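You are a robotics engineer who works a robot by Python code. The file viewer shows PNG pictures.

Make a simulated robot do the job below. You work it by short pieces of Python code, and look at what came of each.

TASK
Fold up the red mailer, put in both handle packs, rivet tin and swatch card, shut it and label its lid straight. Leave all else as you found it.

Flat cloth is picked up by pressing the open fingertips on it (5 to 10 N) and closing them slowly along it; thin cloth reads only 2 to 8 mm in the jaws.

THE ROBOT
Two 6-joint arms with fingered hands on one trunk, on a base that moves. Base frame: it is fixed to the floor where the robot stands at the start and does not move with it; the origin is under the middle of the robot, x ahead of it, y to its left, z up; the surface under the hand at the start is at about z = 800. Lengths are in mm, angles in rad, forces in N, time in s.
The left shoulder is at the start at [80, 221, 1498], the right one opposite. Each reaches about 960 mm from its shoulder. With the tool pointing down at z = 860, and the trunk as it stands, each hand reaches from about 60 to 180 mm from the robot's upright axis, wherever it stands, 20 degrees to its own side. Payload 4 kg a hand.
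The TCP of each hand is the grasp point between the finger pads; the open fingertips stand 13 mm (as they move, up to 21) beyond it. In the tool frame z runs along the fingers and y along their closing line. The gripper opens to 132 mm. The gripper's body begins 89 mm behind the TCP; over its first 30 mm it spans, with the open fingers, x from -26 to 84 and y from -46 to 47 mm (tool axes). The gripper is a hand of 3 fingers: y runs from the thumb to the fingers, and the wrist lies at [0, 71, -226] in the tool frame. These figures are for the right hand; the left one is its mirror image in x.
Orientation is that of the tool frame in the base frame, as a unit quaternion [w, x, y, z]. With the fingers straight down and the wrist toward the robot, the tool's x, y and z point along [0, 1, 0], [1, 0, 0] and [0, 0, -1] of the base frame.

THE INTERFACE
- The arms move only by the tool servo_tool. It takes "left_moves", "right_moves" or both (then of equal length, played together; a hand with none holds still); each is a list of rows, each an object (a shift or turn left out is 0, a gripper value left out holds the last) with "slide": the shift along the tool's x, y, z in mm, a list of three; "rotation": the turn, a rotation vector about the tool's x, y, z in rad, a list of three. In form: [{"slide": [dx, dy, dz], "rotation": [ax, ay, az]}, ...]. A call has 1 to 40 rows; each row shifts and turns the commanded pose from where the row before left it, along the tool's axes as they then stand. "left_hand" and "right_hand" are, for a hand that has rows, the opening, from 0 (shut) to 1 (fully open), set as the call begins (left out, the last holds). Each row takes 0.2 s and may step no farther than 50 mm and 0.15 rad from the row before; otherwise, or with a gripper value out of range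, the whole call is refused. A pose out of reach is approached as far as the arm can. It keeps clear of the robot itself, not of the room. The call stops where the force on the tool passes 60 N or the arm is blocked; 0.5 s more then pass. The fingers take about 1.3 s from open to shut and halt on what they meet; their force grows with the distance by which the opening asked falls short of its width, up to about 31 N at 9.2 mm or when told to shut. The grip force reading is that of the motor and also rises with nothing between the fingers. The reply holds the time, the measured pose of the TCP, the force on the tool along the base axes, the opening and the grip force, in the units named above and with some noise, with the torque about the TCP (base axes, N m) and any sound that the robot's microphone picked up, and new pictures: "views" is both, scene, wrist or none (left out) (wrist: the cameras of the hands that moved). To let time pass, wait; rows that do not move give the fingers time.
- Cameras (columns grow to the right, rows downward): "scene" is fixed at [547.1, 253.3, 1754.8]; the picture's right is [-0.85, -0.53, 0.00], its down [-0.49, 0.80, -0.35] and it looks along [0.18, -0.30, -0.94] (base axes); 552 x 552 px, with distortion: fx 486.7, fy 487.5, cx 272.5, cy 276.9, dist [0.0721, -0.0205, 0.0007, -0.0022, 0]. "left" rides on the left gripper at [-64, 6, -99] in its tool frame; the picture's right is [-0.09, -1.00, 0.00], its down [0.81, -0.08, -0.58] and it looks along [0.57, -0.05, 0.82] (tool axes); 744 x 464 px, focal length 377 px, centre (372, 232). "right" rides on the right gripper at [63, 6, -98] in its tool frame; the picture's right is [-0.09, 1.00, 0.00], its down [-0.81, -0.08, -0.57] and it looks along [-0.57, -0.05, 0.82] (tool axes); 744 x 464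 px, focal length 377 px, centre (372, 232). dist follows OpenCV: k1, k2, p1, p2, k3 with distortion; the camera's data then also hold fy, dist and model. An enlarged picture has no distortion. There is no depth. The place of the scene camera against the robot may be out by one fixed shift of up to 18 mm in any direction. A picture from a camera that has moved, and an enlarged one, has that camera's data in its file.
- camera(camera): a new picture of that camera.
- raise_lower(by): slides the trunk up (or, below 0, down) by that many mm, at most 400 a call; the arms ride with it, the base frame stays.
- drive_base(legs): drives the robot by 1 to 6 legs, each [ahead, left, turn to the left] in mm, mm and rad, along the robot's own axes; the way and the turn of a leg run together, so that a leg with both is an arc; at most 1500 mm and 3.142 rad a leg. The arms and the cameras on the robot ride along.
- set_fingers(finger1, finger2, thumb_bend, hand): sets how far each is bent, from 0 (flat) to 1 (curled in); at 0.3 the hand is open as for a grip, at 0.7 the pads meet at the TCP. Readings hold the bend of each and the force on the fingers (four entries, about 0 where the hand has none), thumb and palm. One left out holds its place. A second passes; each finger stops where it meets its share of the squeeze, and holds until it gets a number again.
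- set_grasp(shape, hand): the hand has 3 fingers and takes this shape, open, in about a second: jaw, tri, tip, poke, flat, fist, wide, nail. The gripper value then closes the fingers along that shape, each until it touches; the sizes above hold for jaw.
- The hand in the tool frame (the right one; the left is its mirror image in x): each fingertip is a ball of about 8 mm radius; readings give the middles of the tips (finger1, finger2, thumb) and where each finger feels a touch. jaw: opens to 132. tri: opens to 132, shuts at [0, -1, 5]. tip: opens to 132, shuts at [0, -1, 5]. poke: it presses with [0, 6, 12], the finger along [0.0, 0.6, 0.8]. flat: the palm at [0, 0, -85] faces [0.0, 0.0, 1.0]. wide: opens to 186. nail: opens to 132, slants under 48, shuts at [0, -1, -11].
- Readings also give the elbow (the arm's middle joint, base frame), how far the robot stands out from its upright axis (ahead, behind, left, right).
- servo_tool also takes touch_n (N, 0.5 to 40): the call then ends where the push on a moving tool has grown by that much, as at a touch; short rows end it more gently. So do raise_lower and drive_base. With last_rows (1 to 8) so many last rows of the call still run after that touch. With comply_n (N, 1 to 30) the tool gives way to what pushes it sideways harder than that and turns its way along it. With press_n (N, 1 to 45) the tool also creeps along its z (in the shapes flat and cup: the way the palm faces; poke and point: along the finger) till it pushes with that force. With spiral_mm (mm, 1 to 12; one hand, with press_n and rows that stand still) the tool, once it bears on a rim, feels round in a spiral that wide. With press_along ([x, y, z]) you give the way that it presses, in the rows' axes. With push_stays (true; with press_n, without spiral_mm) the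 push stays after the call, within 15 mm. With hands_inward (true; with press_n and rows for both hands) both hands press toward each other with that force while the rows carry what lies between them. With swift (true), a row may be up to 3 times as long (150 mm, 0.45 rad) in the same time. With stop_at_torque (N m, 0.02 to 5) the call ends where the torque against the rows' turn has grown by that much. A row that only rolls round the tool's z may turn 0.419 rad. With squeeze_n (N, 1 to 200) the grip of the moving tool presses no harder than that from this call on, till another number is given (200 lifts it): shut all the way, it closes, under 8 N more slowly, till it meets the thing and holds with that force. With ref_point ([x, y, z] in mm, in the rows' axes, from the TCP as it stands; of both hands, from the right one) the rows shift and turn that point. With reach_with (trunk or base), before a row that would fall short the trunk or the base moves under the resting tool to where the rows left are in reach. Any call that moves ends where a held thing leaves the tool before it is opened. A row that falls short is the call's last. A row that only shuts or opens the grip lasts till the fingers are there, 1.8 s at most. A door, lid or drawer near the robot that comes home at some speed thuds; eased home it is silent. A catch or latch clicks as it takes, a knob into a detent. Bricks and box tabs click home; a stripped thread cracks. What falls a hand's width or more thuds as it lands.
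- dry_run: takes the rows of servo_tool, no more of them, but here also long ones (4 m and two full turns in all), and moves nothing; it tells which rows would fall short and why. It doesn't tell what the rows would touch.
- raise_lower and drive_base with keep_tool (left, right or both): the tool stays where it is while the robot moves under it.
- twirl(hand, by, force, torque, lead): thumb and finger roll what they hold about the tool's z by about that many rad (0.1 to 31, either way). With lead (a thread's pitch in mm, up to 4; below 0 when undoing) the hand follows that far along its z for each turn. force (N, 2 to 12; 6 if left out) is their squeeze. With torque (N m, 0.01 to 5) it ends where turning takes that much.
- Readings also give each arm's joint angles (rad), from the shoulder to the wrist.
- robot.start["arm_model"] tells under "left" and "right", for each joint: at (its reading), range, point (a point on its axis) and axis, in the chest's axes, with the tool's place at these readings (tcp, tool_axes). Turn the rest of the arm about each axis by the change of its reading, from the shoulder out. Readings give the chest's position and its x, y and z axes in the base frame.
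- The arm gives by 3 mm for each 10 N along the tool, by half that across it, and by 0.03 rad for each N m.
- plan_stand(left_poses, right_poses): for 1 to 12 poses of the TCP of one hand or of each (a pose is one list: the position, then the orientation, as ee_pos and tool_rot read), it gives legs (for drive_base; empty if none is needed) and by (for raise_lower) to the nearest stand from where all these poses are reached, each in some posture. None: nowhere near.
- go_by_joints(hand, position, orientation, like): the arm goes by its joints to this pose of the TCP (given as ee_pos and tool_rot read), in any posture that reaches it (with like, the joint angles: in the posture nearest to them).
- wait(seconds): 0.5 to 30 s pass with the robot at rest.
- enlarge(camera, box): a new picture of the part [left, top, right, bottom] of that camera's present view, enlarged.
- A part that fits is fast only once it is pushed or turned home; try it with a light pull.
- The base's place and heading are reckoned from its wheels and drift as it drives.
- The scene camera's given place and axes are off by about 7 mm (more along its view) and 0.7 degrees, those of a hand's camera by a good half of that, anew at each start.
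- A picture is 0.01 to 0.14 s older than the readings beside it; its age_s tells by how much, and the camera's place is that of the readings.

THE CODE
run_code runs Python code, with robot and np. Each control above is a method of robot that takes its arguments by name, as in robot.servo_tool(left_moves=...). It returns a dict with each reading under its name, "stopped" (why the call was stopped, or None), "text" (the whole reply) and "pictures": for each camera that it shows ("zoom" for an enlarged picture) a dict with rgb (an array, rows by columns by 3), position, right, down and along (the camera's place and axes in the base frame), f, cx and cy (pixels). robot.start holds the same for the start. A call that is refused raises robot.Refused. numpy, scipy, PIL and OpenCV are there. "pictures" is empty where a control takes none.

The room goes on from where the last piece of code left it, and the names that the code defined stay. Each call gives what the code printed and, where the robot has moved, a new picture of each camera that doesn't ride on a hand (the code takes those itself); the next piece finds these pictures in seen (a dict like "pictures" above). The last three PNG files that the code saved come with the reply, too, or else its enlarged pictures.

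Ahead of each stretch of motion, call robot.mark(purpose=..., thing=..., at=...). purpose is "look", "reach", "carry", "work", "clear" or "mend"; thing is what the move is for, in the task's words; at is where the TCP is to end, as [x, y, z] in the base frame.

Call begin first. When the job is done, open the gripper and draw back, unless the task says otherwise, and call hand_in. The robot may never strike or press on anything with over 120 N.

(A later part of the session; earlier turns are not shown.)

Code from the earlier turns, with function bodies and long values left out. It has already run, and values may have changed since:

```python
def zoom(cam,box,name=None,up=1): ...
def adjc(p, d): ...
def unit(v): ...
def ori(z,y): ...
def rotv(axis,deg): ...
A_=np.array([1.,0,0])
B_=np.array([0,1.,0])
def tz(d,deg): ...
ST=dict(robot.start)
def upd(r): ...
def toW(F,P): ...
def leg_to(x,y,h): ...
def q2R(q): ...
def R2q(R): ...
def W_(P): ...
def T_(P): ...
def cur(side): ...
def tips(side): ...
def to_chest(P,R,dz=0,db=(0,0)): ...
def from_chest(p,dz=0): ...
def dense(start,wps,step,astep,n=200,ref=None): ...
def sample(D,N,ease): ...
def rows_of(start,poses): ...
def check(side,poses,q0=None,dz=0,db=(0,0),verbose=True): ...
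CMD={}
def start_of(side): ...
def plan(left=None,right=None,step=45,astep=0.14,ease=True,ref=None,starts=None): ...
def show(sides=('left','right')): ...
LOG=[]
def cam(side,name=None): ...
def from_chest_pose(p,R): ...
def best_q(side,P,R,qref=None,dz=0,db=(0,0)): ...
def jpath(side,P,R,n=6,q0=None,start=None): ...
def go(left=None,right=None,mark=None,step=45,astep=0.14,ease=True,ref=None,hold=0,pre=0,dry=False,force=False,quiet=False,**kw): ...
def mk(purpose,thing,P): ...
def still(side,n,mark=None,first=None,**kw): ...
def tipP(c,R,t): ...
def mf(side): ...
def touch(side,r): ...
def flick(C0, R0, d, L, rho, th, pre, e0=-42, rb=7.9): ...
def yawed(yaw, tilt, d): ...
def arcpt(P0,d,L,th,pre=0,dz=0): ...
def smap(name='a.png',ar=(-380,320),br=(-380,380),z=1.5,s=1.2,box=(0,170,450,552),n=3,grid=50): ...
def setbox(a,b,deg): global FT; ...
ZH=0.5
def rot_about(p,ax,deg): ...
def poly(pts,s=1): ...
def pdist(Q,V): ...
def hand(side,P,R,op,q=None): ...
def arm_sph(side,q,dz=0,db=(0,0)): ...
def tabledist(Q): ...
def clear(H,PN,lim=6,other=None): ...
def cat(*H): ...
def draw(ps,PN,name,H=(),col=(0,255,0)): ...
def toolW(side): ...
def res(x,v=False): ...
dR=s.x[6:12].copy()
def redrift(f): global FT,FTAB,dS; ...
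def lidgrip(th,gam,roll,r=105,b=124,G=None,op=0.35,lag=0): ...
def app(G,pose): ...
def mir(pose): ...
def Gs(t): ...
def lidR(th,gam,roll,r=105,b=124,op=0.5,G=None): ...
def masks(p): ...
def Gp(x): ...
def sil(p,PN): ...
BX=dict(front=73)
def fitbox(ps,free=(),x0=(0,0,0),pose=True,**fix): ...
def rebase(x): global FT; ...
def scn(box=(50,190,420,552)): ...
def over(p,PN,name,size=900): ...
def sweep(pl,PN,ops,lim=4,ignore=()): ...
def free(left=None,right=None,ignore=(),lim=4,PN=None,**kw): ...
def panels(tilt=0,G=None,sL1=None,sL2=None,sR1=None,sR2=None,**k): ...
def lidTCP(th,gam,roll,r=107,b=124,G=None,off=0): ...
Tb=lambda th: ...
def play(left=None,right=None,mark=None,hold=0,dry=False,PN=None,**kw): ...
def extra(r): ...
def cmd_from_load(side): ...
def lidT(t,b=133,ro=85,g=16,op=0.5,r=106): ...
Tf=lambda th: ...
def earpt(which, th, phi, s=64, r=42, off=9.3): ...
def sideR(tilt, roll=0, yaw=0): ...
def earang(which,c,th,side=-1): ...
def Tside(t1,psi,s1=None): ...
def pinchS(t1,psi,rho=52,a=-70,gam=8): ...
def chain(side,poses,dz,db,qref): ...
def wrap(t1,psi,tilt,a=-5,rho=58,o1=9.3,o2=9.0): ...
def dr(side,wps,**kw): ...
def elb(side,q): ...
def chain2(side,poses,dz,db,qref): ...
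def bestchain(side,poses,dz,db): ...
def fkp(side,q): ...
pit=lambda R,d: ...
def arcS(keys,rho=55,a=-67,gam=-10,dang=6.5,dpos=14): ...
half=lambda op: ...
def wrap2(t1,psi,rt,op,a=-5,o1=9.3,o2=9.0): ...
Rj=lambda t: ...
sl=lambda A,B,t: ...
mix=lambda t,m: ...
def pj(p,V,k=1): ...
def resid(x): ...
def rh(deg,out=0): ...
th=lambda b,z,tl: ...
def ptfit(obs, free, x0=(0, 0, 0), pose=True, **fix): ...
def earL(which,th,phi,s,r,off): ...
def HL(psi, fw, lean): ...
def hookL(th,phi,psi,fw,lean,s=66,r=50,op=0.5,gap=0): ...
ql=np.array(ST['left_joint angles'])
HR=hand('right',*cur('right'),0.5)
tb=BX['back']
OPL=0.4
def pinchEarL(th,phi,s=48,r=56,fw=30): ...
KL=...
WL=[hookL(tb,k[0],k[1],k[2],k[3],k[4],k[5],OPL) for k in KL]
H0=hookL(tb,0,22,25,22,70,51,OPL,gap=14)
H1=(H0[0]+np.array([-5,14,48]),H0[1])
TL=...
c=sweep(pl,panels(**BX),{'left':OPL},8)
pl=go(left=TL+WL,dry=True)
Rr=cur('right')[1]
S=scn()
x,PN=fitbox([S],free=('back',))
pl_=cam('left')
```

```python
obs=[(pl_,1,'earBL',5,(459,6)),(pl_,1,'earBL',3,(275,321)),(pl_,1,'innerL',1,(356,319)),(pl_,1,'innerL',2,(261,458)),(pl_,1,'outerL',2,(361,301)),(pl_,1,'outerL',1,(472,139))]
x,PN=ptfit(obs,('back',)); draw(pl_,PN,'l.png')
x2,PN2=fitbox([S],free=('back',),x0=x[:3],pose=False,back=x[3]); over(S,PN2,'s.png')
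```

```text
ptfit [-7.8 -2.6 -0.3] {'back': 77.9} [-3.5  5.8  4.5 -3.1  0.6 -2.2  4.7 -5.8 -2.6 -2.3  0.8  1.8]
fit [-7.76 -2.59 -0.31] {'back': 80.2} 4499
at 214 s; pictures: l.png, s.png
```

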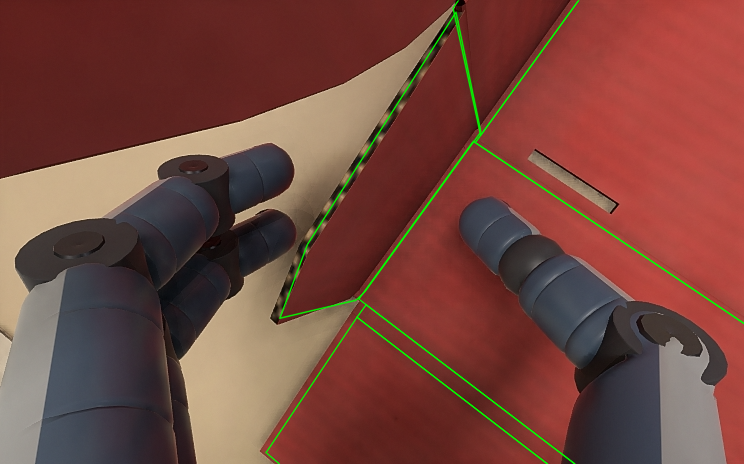

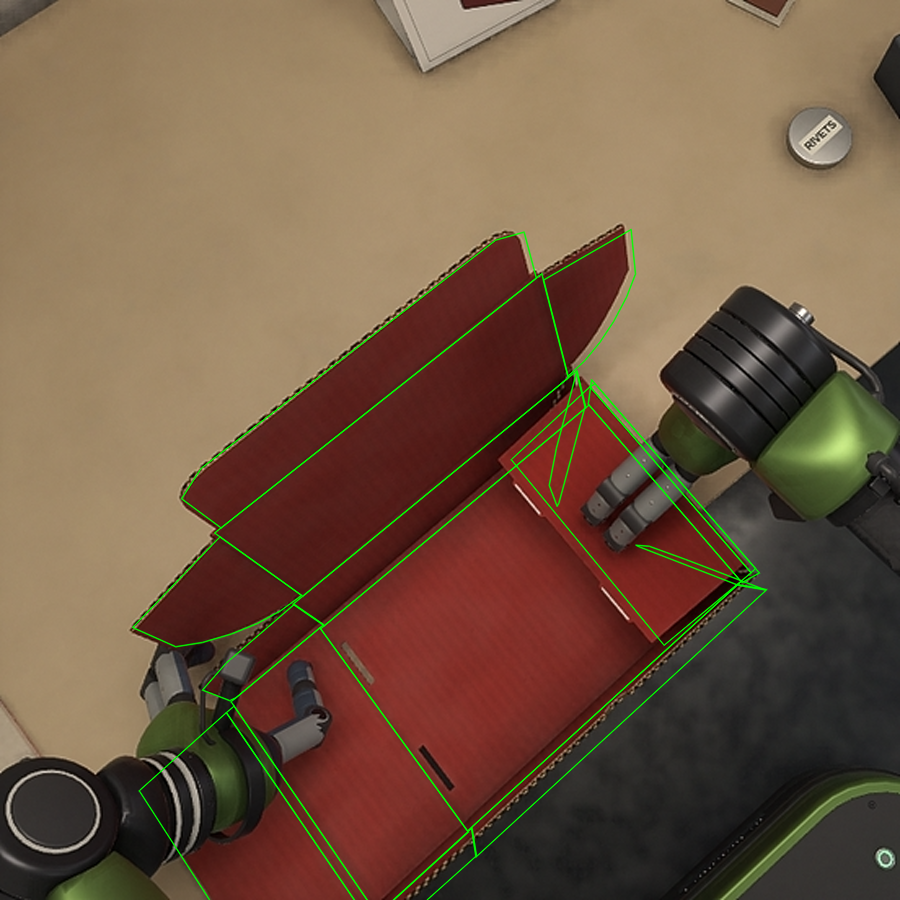

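```python
CMD.pop('left',None); tb=81; BX.update(back=81); oL=np.array([-5,-1,0.])
sh=lambda p,o: (p[0]+o,p[1])
KL=[(0,24,25,21,68,48),(25,38,26,17,66,49),(55,65,28,9,64,50),(90,90,30,0,62,50),(125,92,32,0,62,52),(160,92,32,0,62,52)]
WL=[sh(hookL(tb,k[0],k[1],k[2],k[3],k[4],k[5],OPL),oL) for k in KL]
r=go(left=WL,step=20,astep=0.12,mark=('work','red mailer (left back ear)')); print(touch('left',r)); show(['right'])
S=scn(); x,PN=fitbox([S],free=('back','eBL'),eBL=160); over(S,PN,'s.png')
pl_=cam('left'); draw(pl_,PN,'l.png')
```

```text
left err [-1.1  1.   0.1] [0.2 0.  0.4]
left: P[51.  41.3 54.7] z[ 0.53  0.01 -0.85] y[-0.04  1.   -0.01] F[-0.6  1.1 -0.3] w52.5 gf0.0 ff[0.7, 0.0, 0.0, 0.0, 0.0, 0.1] tips[[61.9, 75.7, 55.1], [42.2, 74.2, 43.7], [54.3, 7.0, 51.7]]
[([70.9, 77.1, 51.0], [9.0, 1.4, -4.1]), None, None]
right: P[  -4.7 -113.6   71.4] z[ 0.01  0.51 -0.86] y[-0.01  0.86  0.51] F[-0.4  1.  11.4] w65.7 gf0.0 ff[6.3, 5.1, 0.0, 0.0, 0.1, 0.0] tips[[-17.6, -76.7, 87.3], [6.9, -74.9, 87.7], [-4.6, -148.0, 46.6]]
fit [-4.    0.    0.08] {'back': 81.0, 'eBL': 160.0} 5419
at 218 s; pictures: scene, s.png, l.png
```

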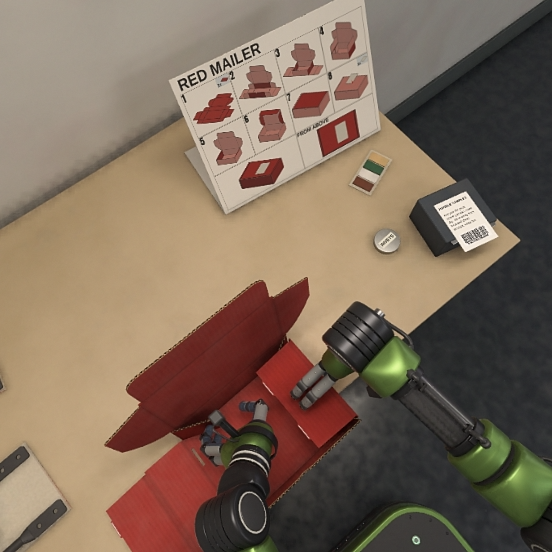

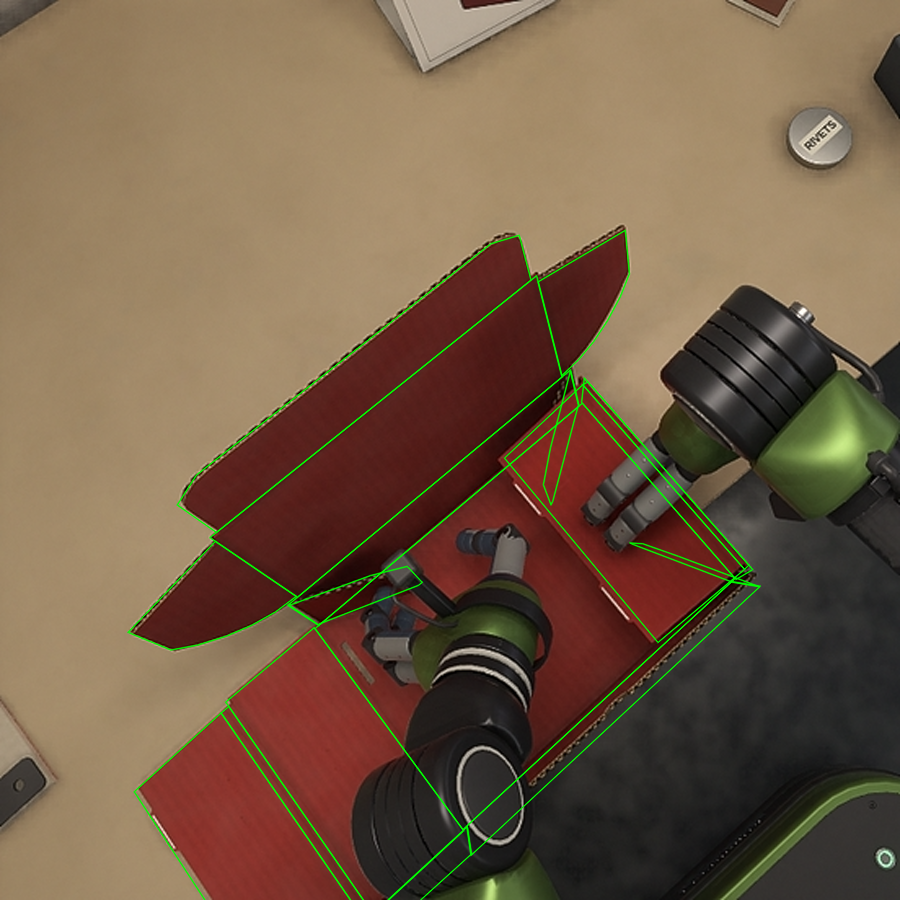

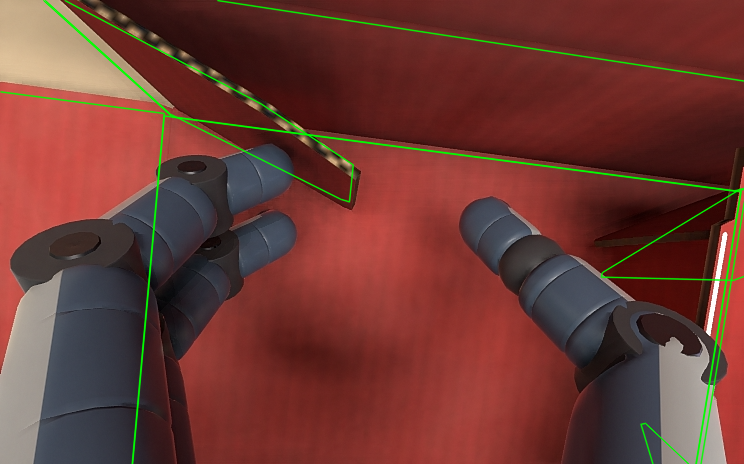

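```python
oL=np.array([-3,-1,0.])
Pp=sh(pinchEarL(81,85,52,55,34),oL)
r=go(left=[WL[4],sh(hookL(tb,95,90,30,0,60,52,OPL),oL),Pp],step=20,astep=0.12,mark=('reach','red mailer (left back ear, to hold the back wall upright)')); print(touch('left',r)); show(['right'])
S=scn(); over(S,panels(**{**BX,'eBL':85}),'s.png')
pl_=cam('left'); draw(pl_,panels(**{**BX,'eBL':85}),'l.png')
```

```text
left err [-0.6 -0.1 -0.7] [-0.  -0.   0.6]
left: P[ 41.8 134.6  66.6] z[ 0.42 -0.04 -0.91] y[ 0.08  1.   -0.01] F[-0.1 -0.   0.3] w52.4 gf0.1 ff[0.0, 0.0, 0.0, 0.1, 0.0, 0.0] tips[[56.6, 167.6, 65.5], [35.6, 168.4, 56.6], [40.8, 100.2, 63.4]]
[]
right: P[  -4.7 -113.6   71. ] z[ 0.    0.51 -0.86] y[-0.01  0.86  0.51] F[-1.2 -0.1 13.5] w65.6 gf0.0 ff[8.8, 4.6, 0.1, 0.1, 0.1, 0.0] tips[[-17.6, -76.7, 87.0], [6.9, -74.9, 87.4], [-4.6, -148.0, 46.1]]
at 220 s; pictures: scene, s.png, l.png
```

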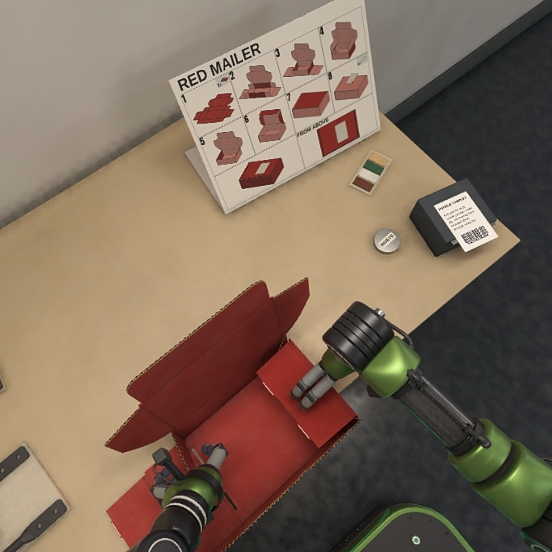

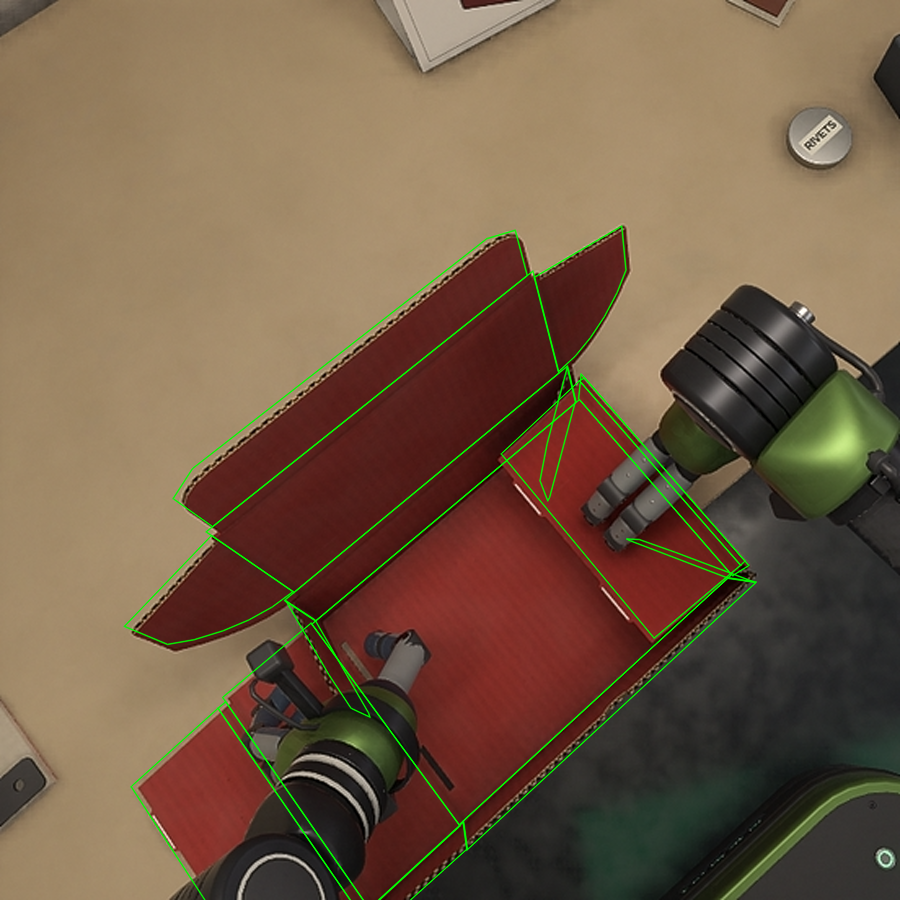

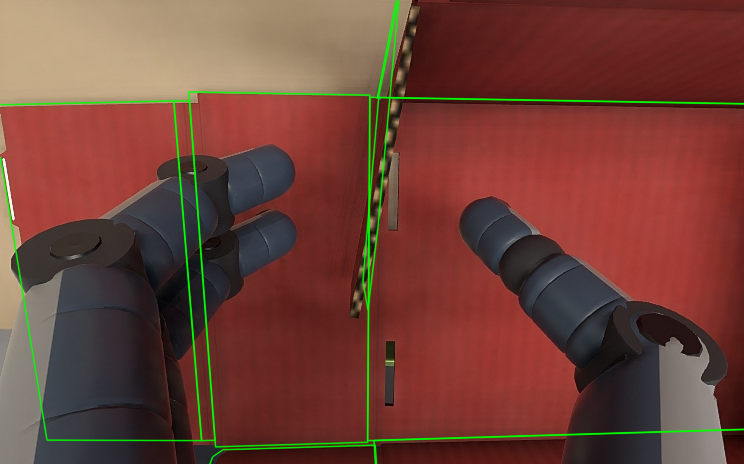

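```python
mk('work','red mailer (hold the back wall upright)',cur('left')[0])
r=still('left',1,left_hand=0.0,squeeze_n=200); print(touch('left',r))
CMD.pop('left',None)
G=rot_about((88,0,ZH),-B_,6.0)
PL=app(G,start_of('left'))
cmd_from_load('right')
k=(90,80,62,.5); p,rho,tl=wrap2(*k,a=-6); print(p[0].round(0),rho,tl)
r=go(left=[PL],right=[sh(p,np.array([0,-2,0.]))],step=6,astep=0.05,mark=('mend','red mailer (right ears)','right')); print(touch('right',r),touch('left',r))
S=scn(); x,PN=fitbox([S],free=('back','front'),back=87,eBL=82,sR1=90,sR2=80,eBR=88,eFR=90); over(S,PN,'s.png')
pr=cam('right'); draw(pr,PN,'r.png')
pl_=cam('left'); draw(pl_,PN,'l.png')
```

```text
left: P[ 41.8 134.6  66.4] z[ 0.42 -0.04 -0.91] y[ 0.08  1.   -0.01] F[-0.7  0.7  0.7] w2.9 gf31.0 ff[13.0, 15.0, 0.0, 0.1, 27.6, 0.0] tips[[54.7, 138.9, 67.8], [33.7, 140.1, 57.8], [41.3, 125.9, 64.9]]
[([52.9, 134.6, 67.5], [-1.8, -4.3, -0.3]), ([32.6, 135.6, 57.6], [-1.0, -4.5, -0.2]), ([43.3, 131.7, 63.9], [2.0, 5.8, -1.0])]
[  -6. -112.   88.] 58.5 32.4
  left err [ 0.4 -0.3  0.2] [-0.2  0.  -0.1]
  right err [-2.2 -1.5 -1.2] [-0.8 -0.1 -0.2]
left: P[ 35.6 134.3  61.4] z[ 0.51 -0.05 -0.86] y[ 0.08  1.   -0.01] F[ 0.1  0.6 -0.2] w2.7 gf30.9 ff[12.4, 16.4, 0.0, 0.1, 28.4, 0.0] tips[[48.3, 138.6, 64.2], [28.4, 139.8, 51.9], [35.3, 125.6, 59.9]]
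right: P[  -8.2 -115.3   87.3] z[ 0.    0.52 -0.85] y[0.   0.85 0.52] F[-0.3 -1.  -0.3] w66.0 gf0.0 ff[0.1, 0.4, 0.0, 0.0, 0.6, 0.0] tips[[-20.6, -78.6, 104.1], [3.9, -77.0, 104.3], [-8.5, -149.3, 61.8]]
[None, ([4.8, -70.5, 97.1], [0.8, 6.6, -7.2]), ([-8.2, -140.0, 62.7], [0.3, 9.3, 0.9])] [([46.9, 133.6, 63.4], [-1.5, -5.0, -0.7]), ([27.1, 135.1, 52.7], [-1.3, -4.7, 0.8]), ([36.2, 131.1, 59.1], [0.9, 5.4, -0.8])]
fit [-0.75 -4.5   0.6 ] {'back': 87.0, 'front': 80.6} 3514
at 226 s; pictures: scene, s.png, r.png, l.png
```

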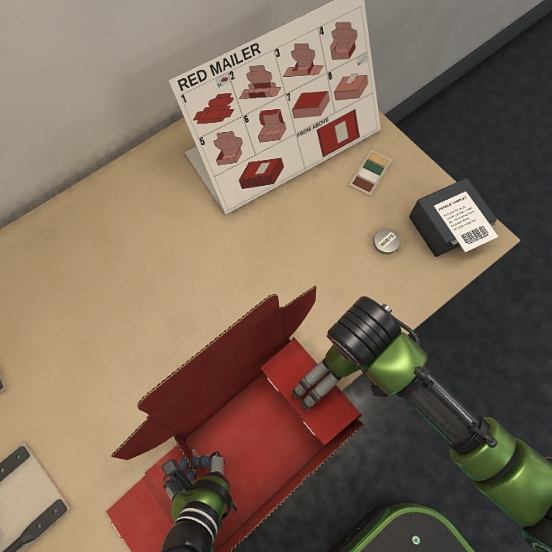

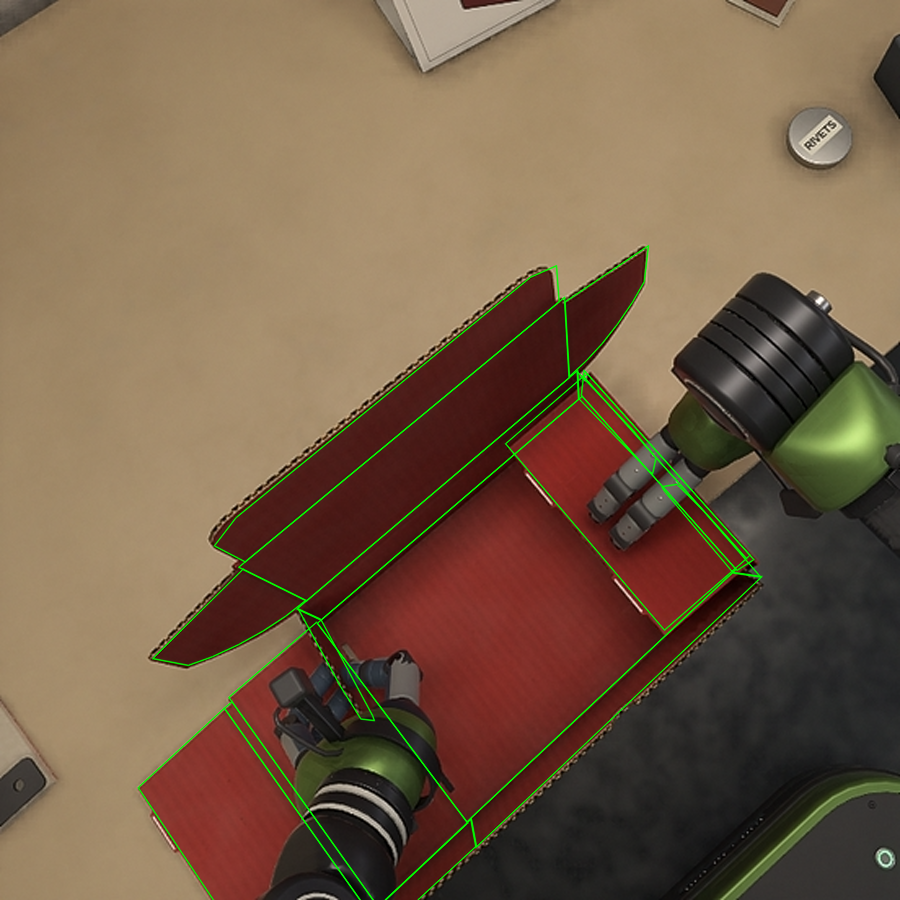

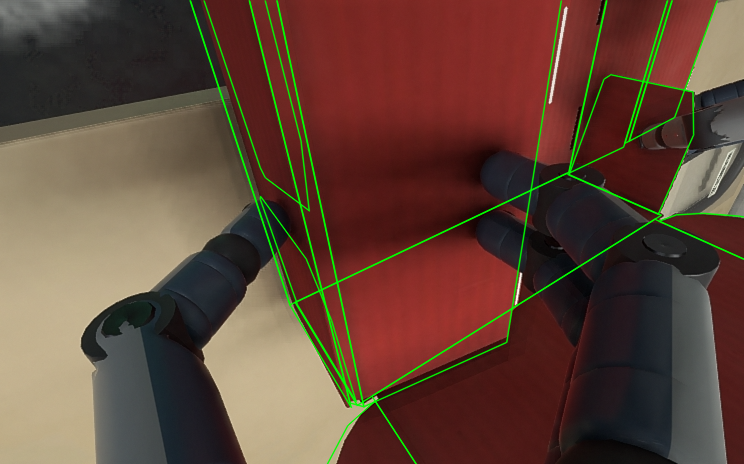

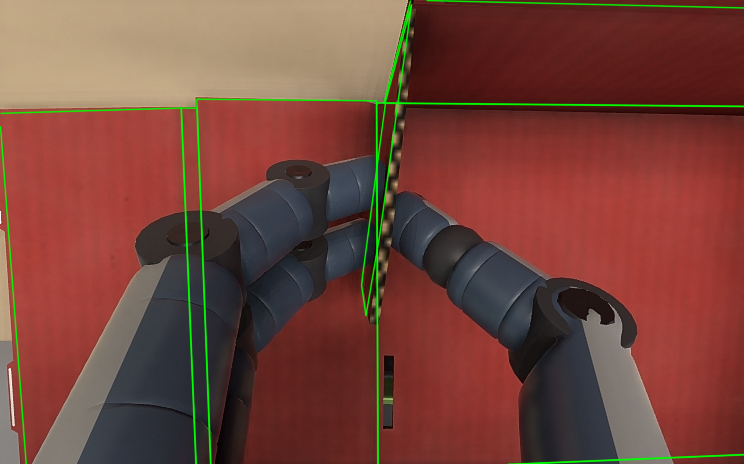

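```python
rebase(x[:3]); BX.update(back=87,front=80.6,eBL=82,sR1=90,sR2=80,eBR=88,eFR=90); PN=panels(**BX)
Z=scn((255,315,315,375)); over(Z,{},'z.png')
Z2=scn((325,390,385,450)); over(Z2,{k:v for k,v in PN.items() if k in('earFR',)},'z2.png')
p=adjc(zoom('right',[300,330,440,440]),dR); over(p,{},'z3.png')
show()
```

```text
box in table frame [-193.5   -4.8] 2.03
left: P[ 37.8 138.5  61.4] z[ 0.51 -0.05 -0.86] y[ 0.09  1.   -0.01] F[ 0.1  0.6 -0.2] w2.7 gf30.9 ff[12.4, 16.4, 0.0, 0.1, 28.4, 0.0] tips[[50.6, 142.5, 64.2], [30.7, 144.0, 51.9], [37.4, 129.8, 59.9]]
right: P[  -8.6 -110.7   87.3] z[ 0.01  0.52 -0.85] y[0.01 0.85 0.52] F[-0.3 -1.  -0.3] w66.0 gf0.0 ff[0.1, 0.4, 0.0, 0.0, 0.6, 0.0] tips[[-20.6, -73.9, 104.1], [3.9, -72.6, 104.3], [-9.3, -144.7, 61.8]]
at 226 s; pictures: z.png, z2.png, z3.png
```

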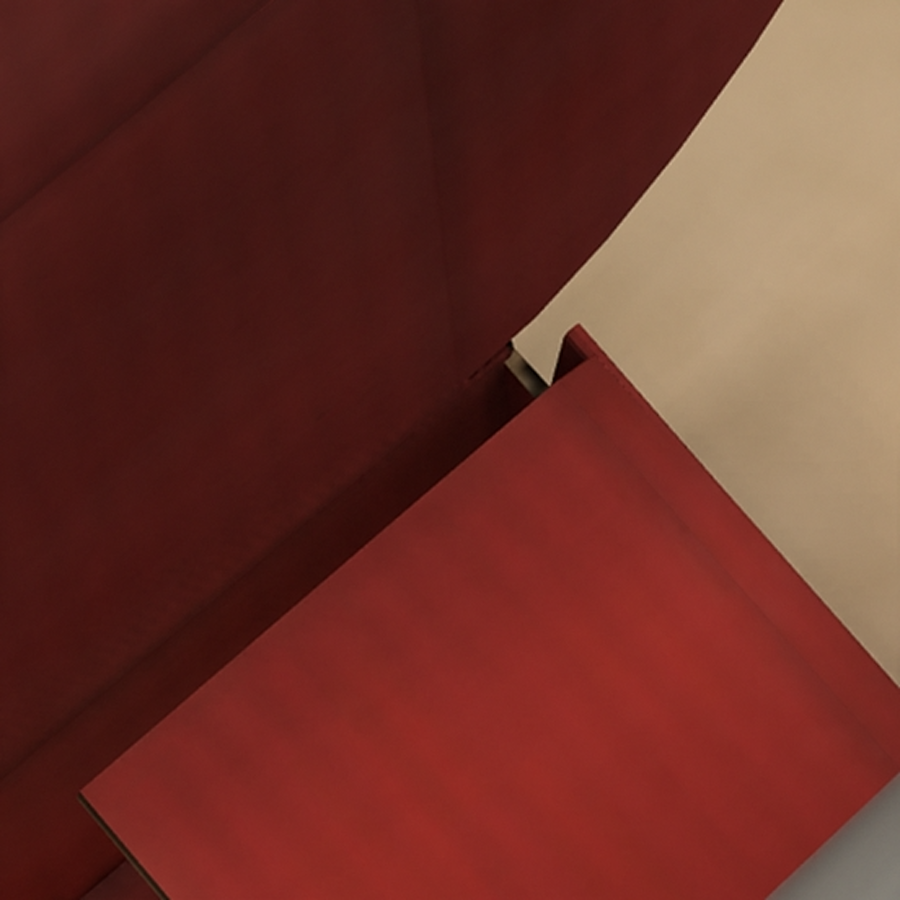

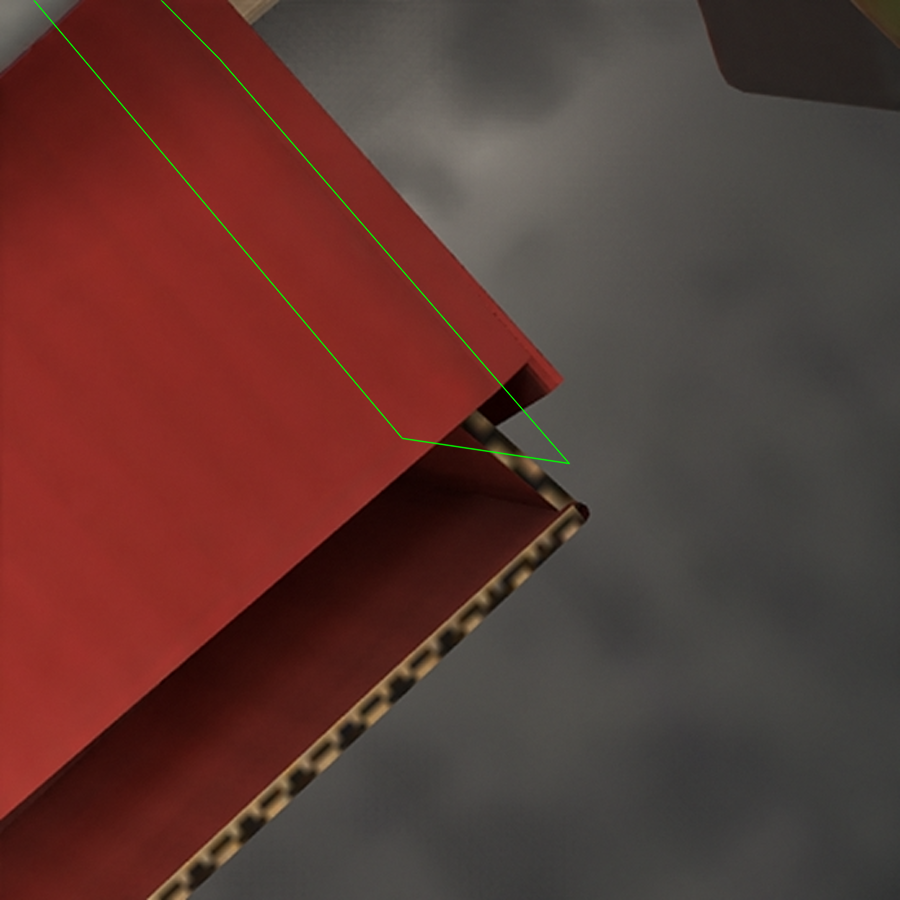

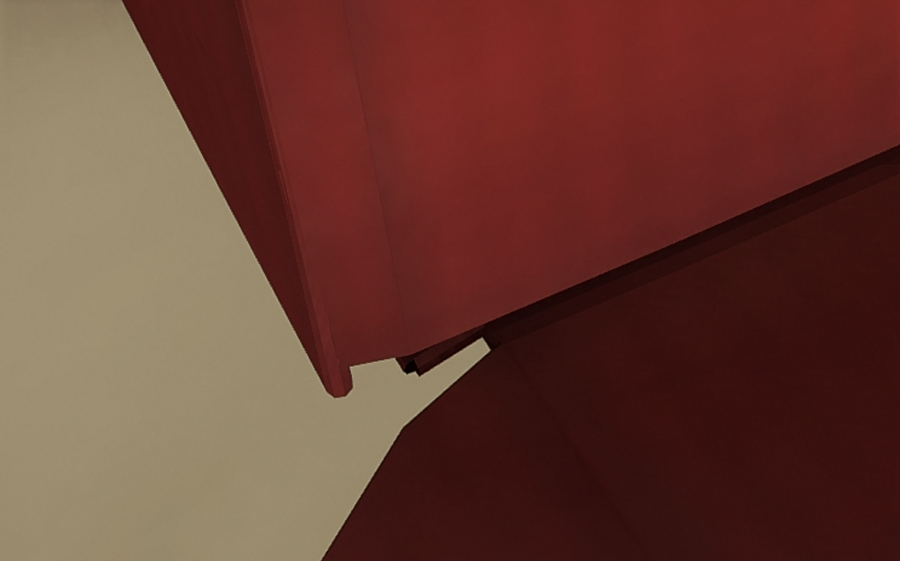

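```python
KA=[(89,95,55,.5),(89,108,46,.5),(89,119,38,.5)]
WA=[wrap2(*k,a=-7)[0] for k in KA]
for k in KA: print(k,wrap2(*k)[0][0].round(0),wrap2(*k)[1:])
r=go(right=WA,step=9,astep=0.07,touch_n=10,mark=('work','red mailer (right inner wall)')); print(touch('right',r)); show(['left'])
BX.update(sR1=89,sR2=119)
S=scn(); x,PN=fitbox([S],free=('back','front')); over(S,PN,'s.png')
pr=cam('right'); draw(pr,PN,'r.png')
Z2=scn((325,390,385,450)); over(Z2,{},'z2.png')
```

```text
(89, 95, 55, 0.5) [  -5. -110.   78.] (np.float64(59.8), np.float64(26.4))
(89, 108, 46, 0.5) [  -5. -108.   66.] (np.float64(62.8), np.float64(21.7))
(89, 119, 38, 0.5) [  -5. -107.   54.] (np.float64(68.7), np.float64(16.5))
  right err [ 0.4 -0.1  1.5] [-0.2 -0.   0.1]
right: P[  -6.6 -106.6   55.9] z[-0.    0.28 -0.96] y[-0.    0.96  0.28] F[-0.2 -0.4  3. ] w65.2 gf0.0 ff[1.1, 0.8, 0.0, 0.0, 0.0, 0.1] tips[[-19.0, -67.3, 62.1], [5.5, -66.4, 62.2], [-6.8, -146.1, 40.3]]
[([-18.5, -69.3, 56.4], [0.5, -2.0, -5.7]), ([4.4, -68.9, 56.8], [-1.1, -2.5, -5.4]), None]
left: P[ 37.3 138.8  61.3] z[ 0.51 -0.05 -0.86] y[ 0.09  1.   -0.01] F[0.3 1.4 0.5] w2.5 gf30.8 ff[11.8, 16.3, 0.1, 0.0, 28.0, 0.0] tips[[50.0, 142.9, 64.1], [30.1, 144.3, 51.8], [38.1, 130.7, 58.4]]
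fit [0.  1.  0.3] {'back': 87.0, 'front': 90.4} 3924
at 228 s; pictures: scene, s.png, r.png, z2.png
```

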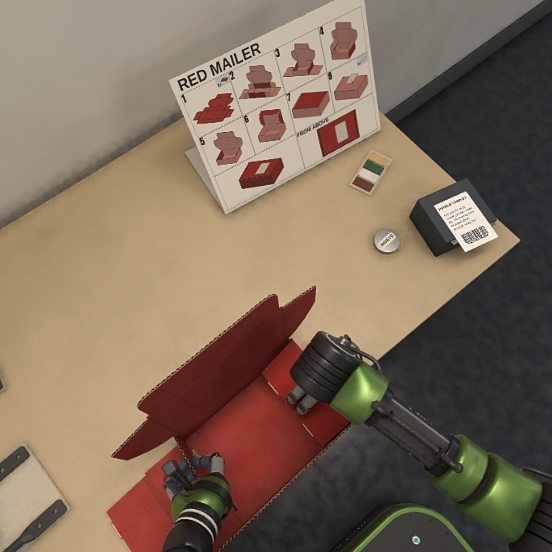

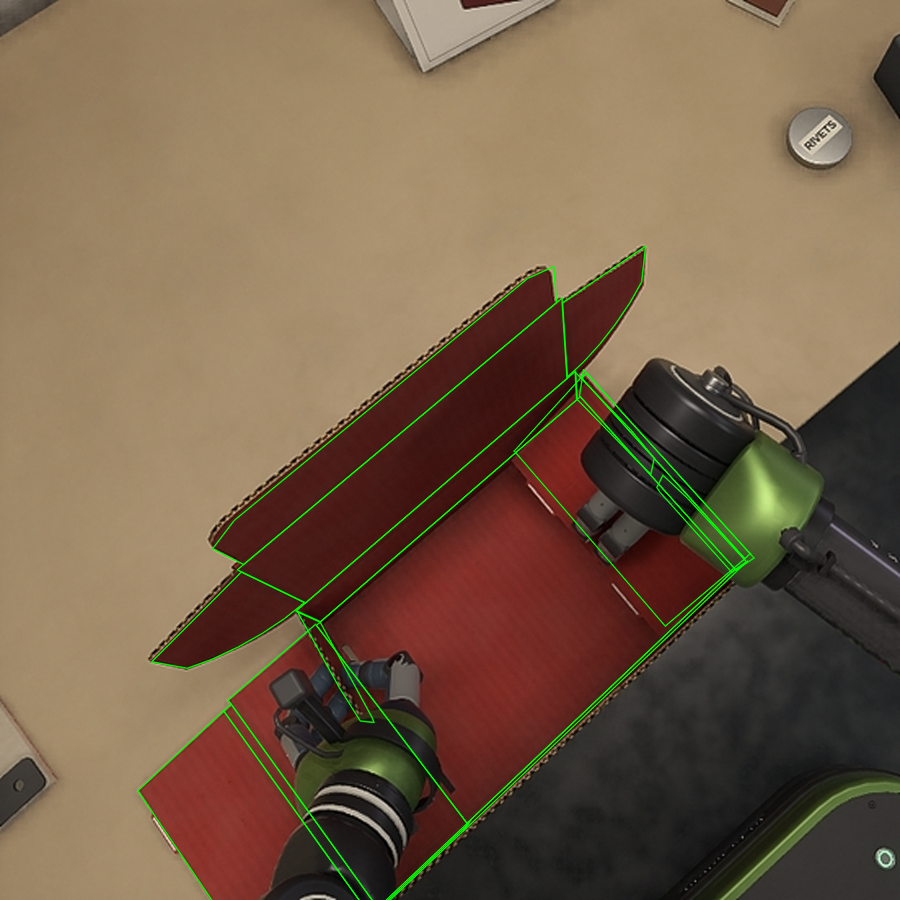

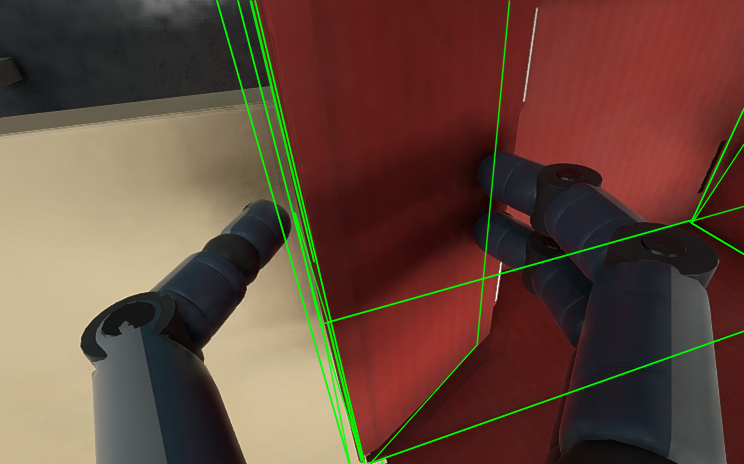

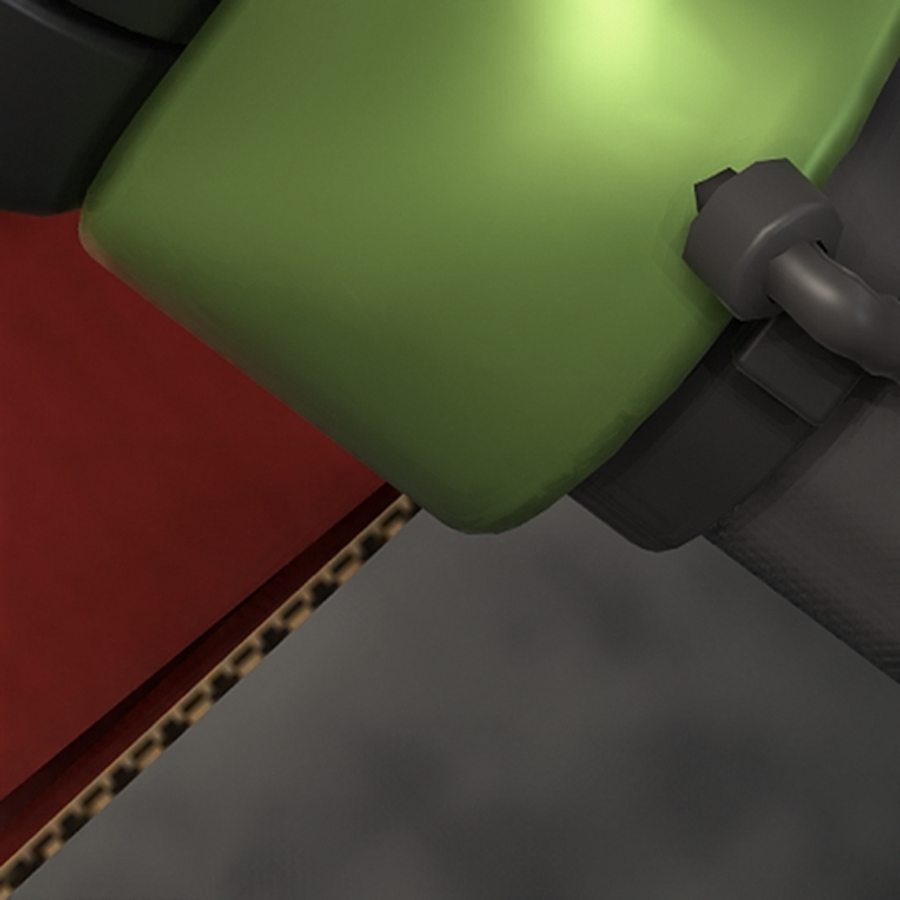

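```python
print(ST['right_bend'])
mk('work','red mailer (right inner wall)',cur('right')[0])
r=upd(robot.set_fingers(finger1=0.95,finger2=0.95,hand='right')); LOG.append(r['text']); extra(r); show(); print(touch('right',r),r['right_bend'])
BX.update(sR1=90,sR2=178,front=89)
S=scn(); x,PN=fitbox([S],free=('back','front')); over(S,PN,'s.png')
pr=cam('right'); draw(pr,PN,'r.png')
```

```text
[0.5, 0.5, 0.5]
left: P[ 37.2 137.7  61.3] z[ 0.51 -0.05 -0.86] y[ 0.09  1.   -0.  ] F[ 0.1 -2.   0. ] w2.3 gf31.1 ff[10.5, 17.7, 0.0, 0.1, 30.0, 0.0] tips[[50.0, 140.2, 64.2], [30.0, 143.3, 51.9], [38.0, 129.6, 58.4]]
right: P[  -6.5 -106.4   55.9] z[-0.    0.28 -0.96] y[-0.    0.96  0.28] F[-0.3  1.9  2.4] w58.2 gf1.6 ff[1.3, 1.6, 0.1, 0.0, 0.0, 0.0] tips[[-18.3, -75.1, 57.9], [5.4, -75.4, 57.6], [-6.8, -145.9, 40.3]]
[([-18.9, -79.7, 52.5], [-0.6, -4.5, -5.5]), ([5.6, -78.9, 52.3], [0.2, -3.5, -5.3]), None] [0.56, 0.56, 0.5]
fit [ 1.  -3.   0.6] {'back': 87.0, 'front': 90.1} 4059
at 229 s; pictures: scene, s.png, r.png
```

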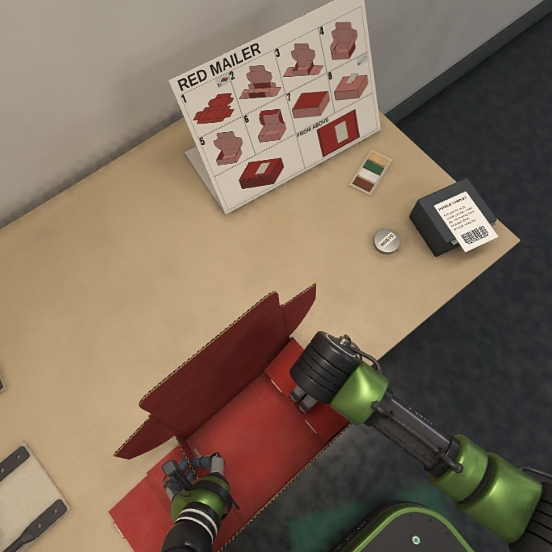

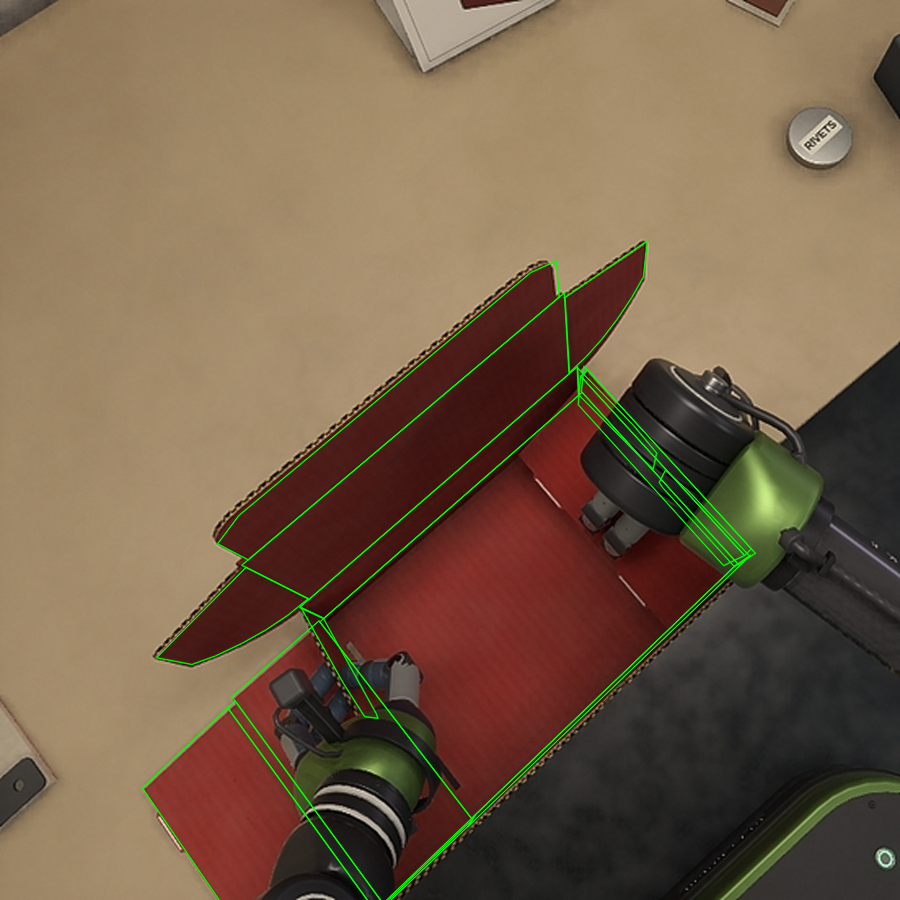

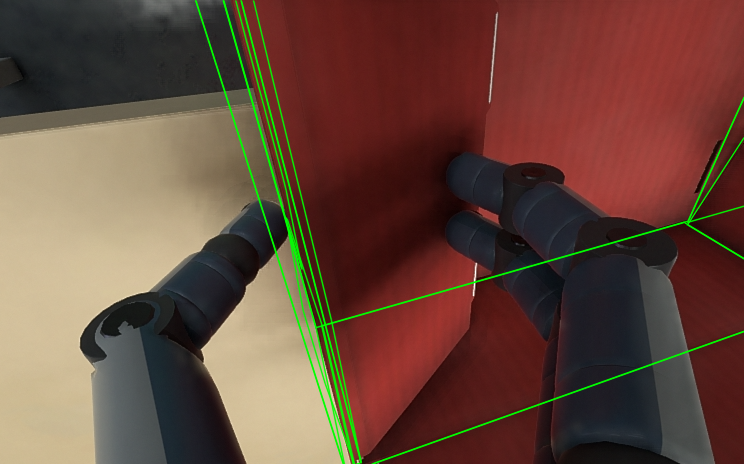

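```python
r=upd(robot.wait(seconds=1.0)); extra(r); show(); print(touch('right',r),r['right_bend'])
pr=cam('right'); draw(pr,{},'r.png')
```

```text
left: P[ 37.2 137.7  61.3] z[ 0.51 -0.05 -0.86] y[ 0.09  1.   -0.  ] F[ 0.4 -1.7 -0.4] w2.3 gf31.3 ff[10.5, 17.8, 0.1, 0.0, 30.0, 0.0] tips[[50.0, 140.2, 64.2], [30.0, 143.3, 51.9], [38.0, 129.6, 58.4]]
right: P[  -6.5 -106.4   55.8] z[-0.    0.28 -0.96] y[-0.    0.96  0.28] F[0.4 1.2 2.5] w58.2 gf1.3 ff[1.3, 1.6, 0.0, 0.1, 0.0, 0.1] tips[[-18.3, -75.1, 57.8], [5.4, -75.4, 57.5], [-6.8, -145.9, 40.2]]
[([-17.8, -80.0, 52.6], [0.5, -4.8, -5.3]), ([6.0, -79.7, 52.5], [0.6, -4.3, -5.0]), None] [0.56, 0.56, 0.5]
at 230 s; pictures: scene, r.png
```

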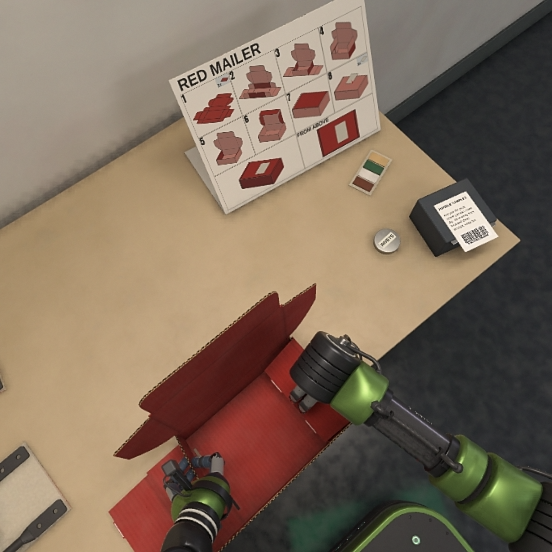

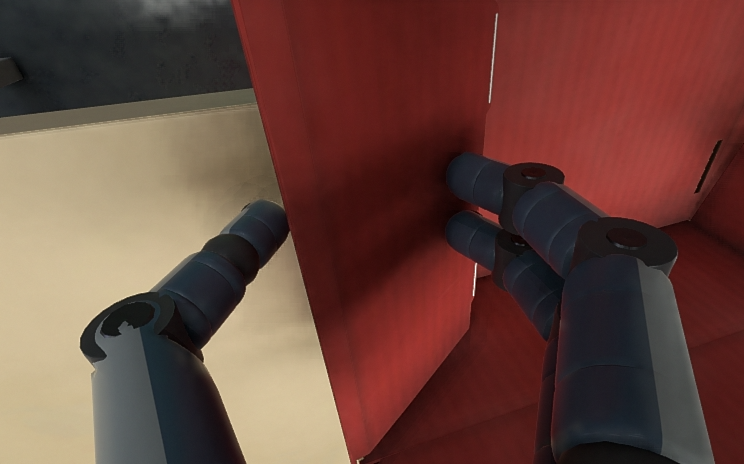

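```python
r=still('right',10,mark=('work','red mailer (right inner wall)'),right_hand=0.0,comply_n=3); CMD.pop('right',None); print(touch('right',r),r['right_bend'],r['right_torque']); show(['left'])
S=scn(); x,PN=fitbox([S],free=('back','front')); over(S,PN,'s.png')
pr=cam('right'); draw(pr,PN,'r.png')
```

```text
right: P[  -6.2 -107.8   55. ] z[-0.    0.28 -0.96] y[-0.    0.96  0.28] F[ 1.2  1.3 -0.6] w47.1 gf4.9 ff[1.4, 2.1, 0.0, 0.1, 3.3, 0.2] tips[[-18.4, -81.6, 58.1], [5.9, -82.2, 56.9], [-5.8, -143.3, 41.0]]
[([-18.4, -85.7, 52.6], [0.0, -4.0, -5.4]), ([6.0, -85.6, 52.1], [0.1, -3.5, -4.9]), ([-5.3, -135.6, 41.1], [0.5, 7.7, 0.1])] [0.6, 0.6, 0.52] [0.02, -0.03, 0.0]
left: P[ 38.2 136.3  62.7] z[ 0.51 -0.05 -0.86] y[ 0.09  1.   -0.  ] F[ 0.6 -0.5 -1.2] w2.3 gf31.0 ff[11.2, 17.1, 0.1, 0.1, 28.7, 0.0] tips[[51.6, 140.2, 65.7], [31.0, 141.8, 53.3], [39.0, 128.1, 59.8]]
fit [ 1.5  -0.25  0.52] {'back': 87.0, 'front': 90.1} 4024
at 233 s; pictures: scene, s.png, r.png
```

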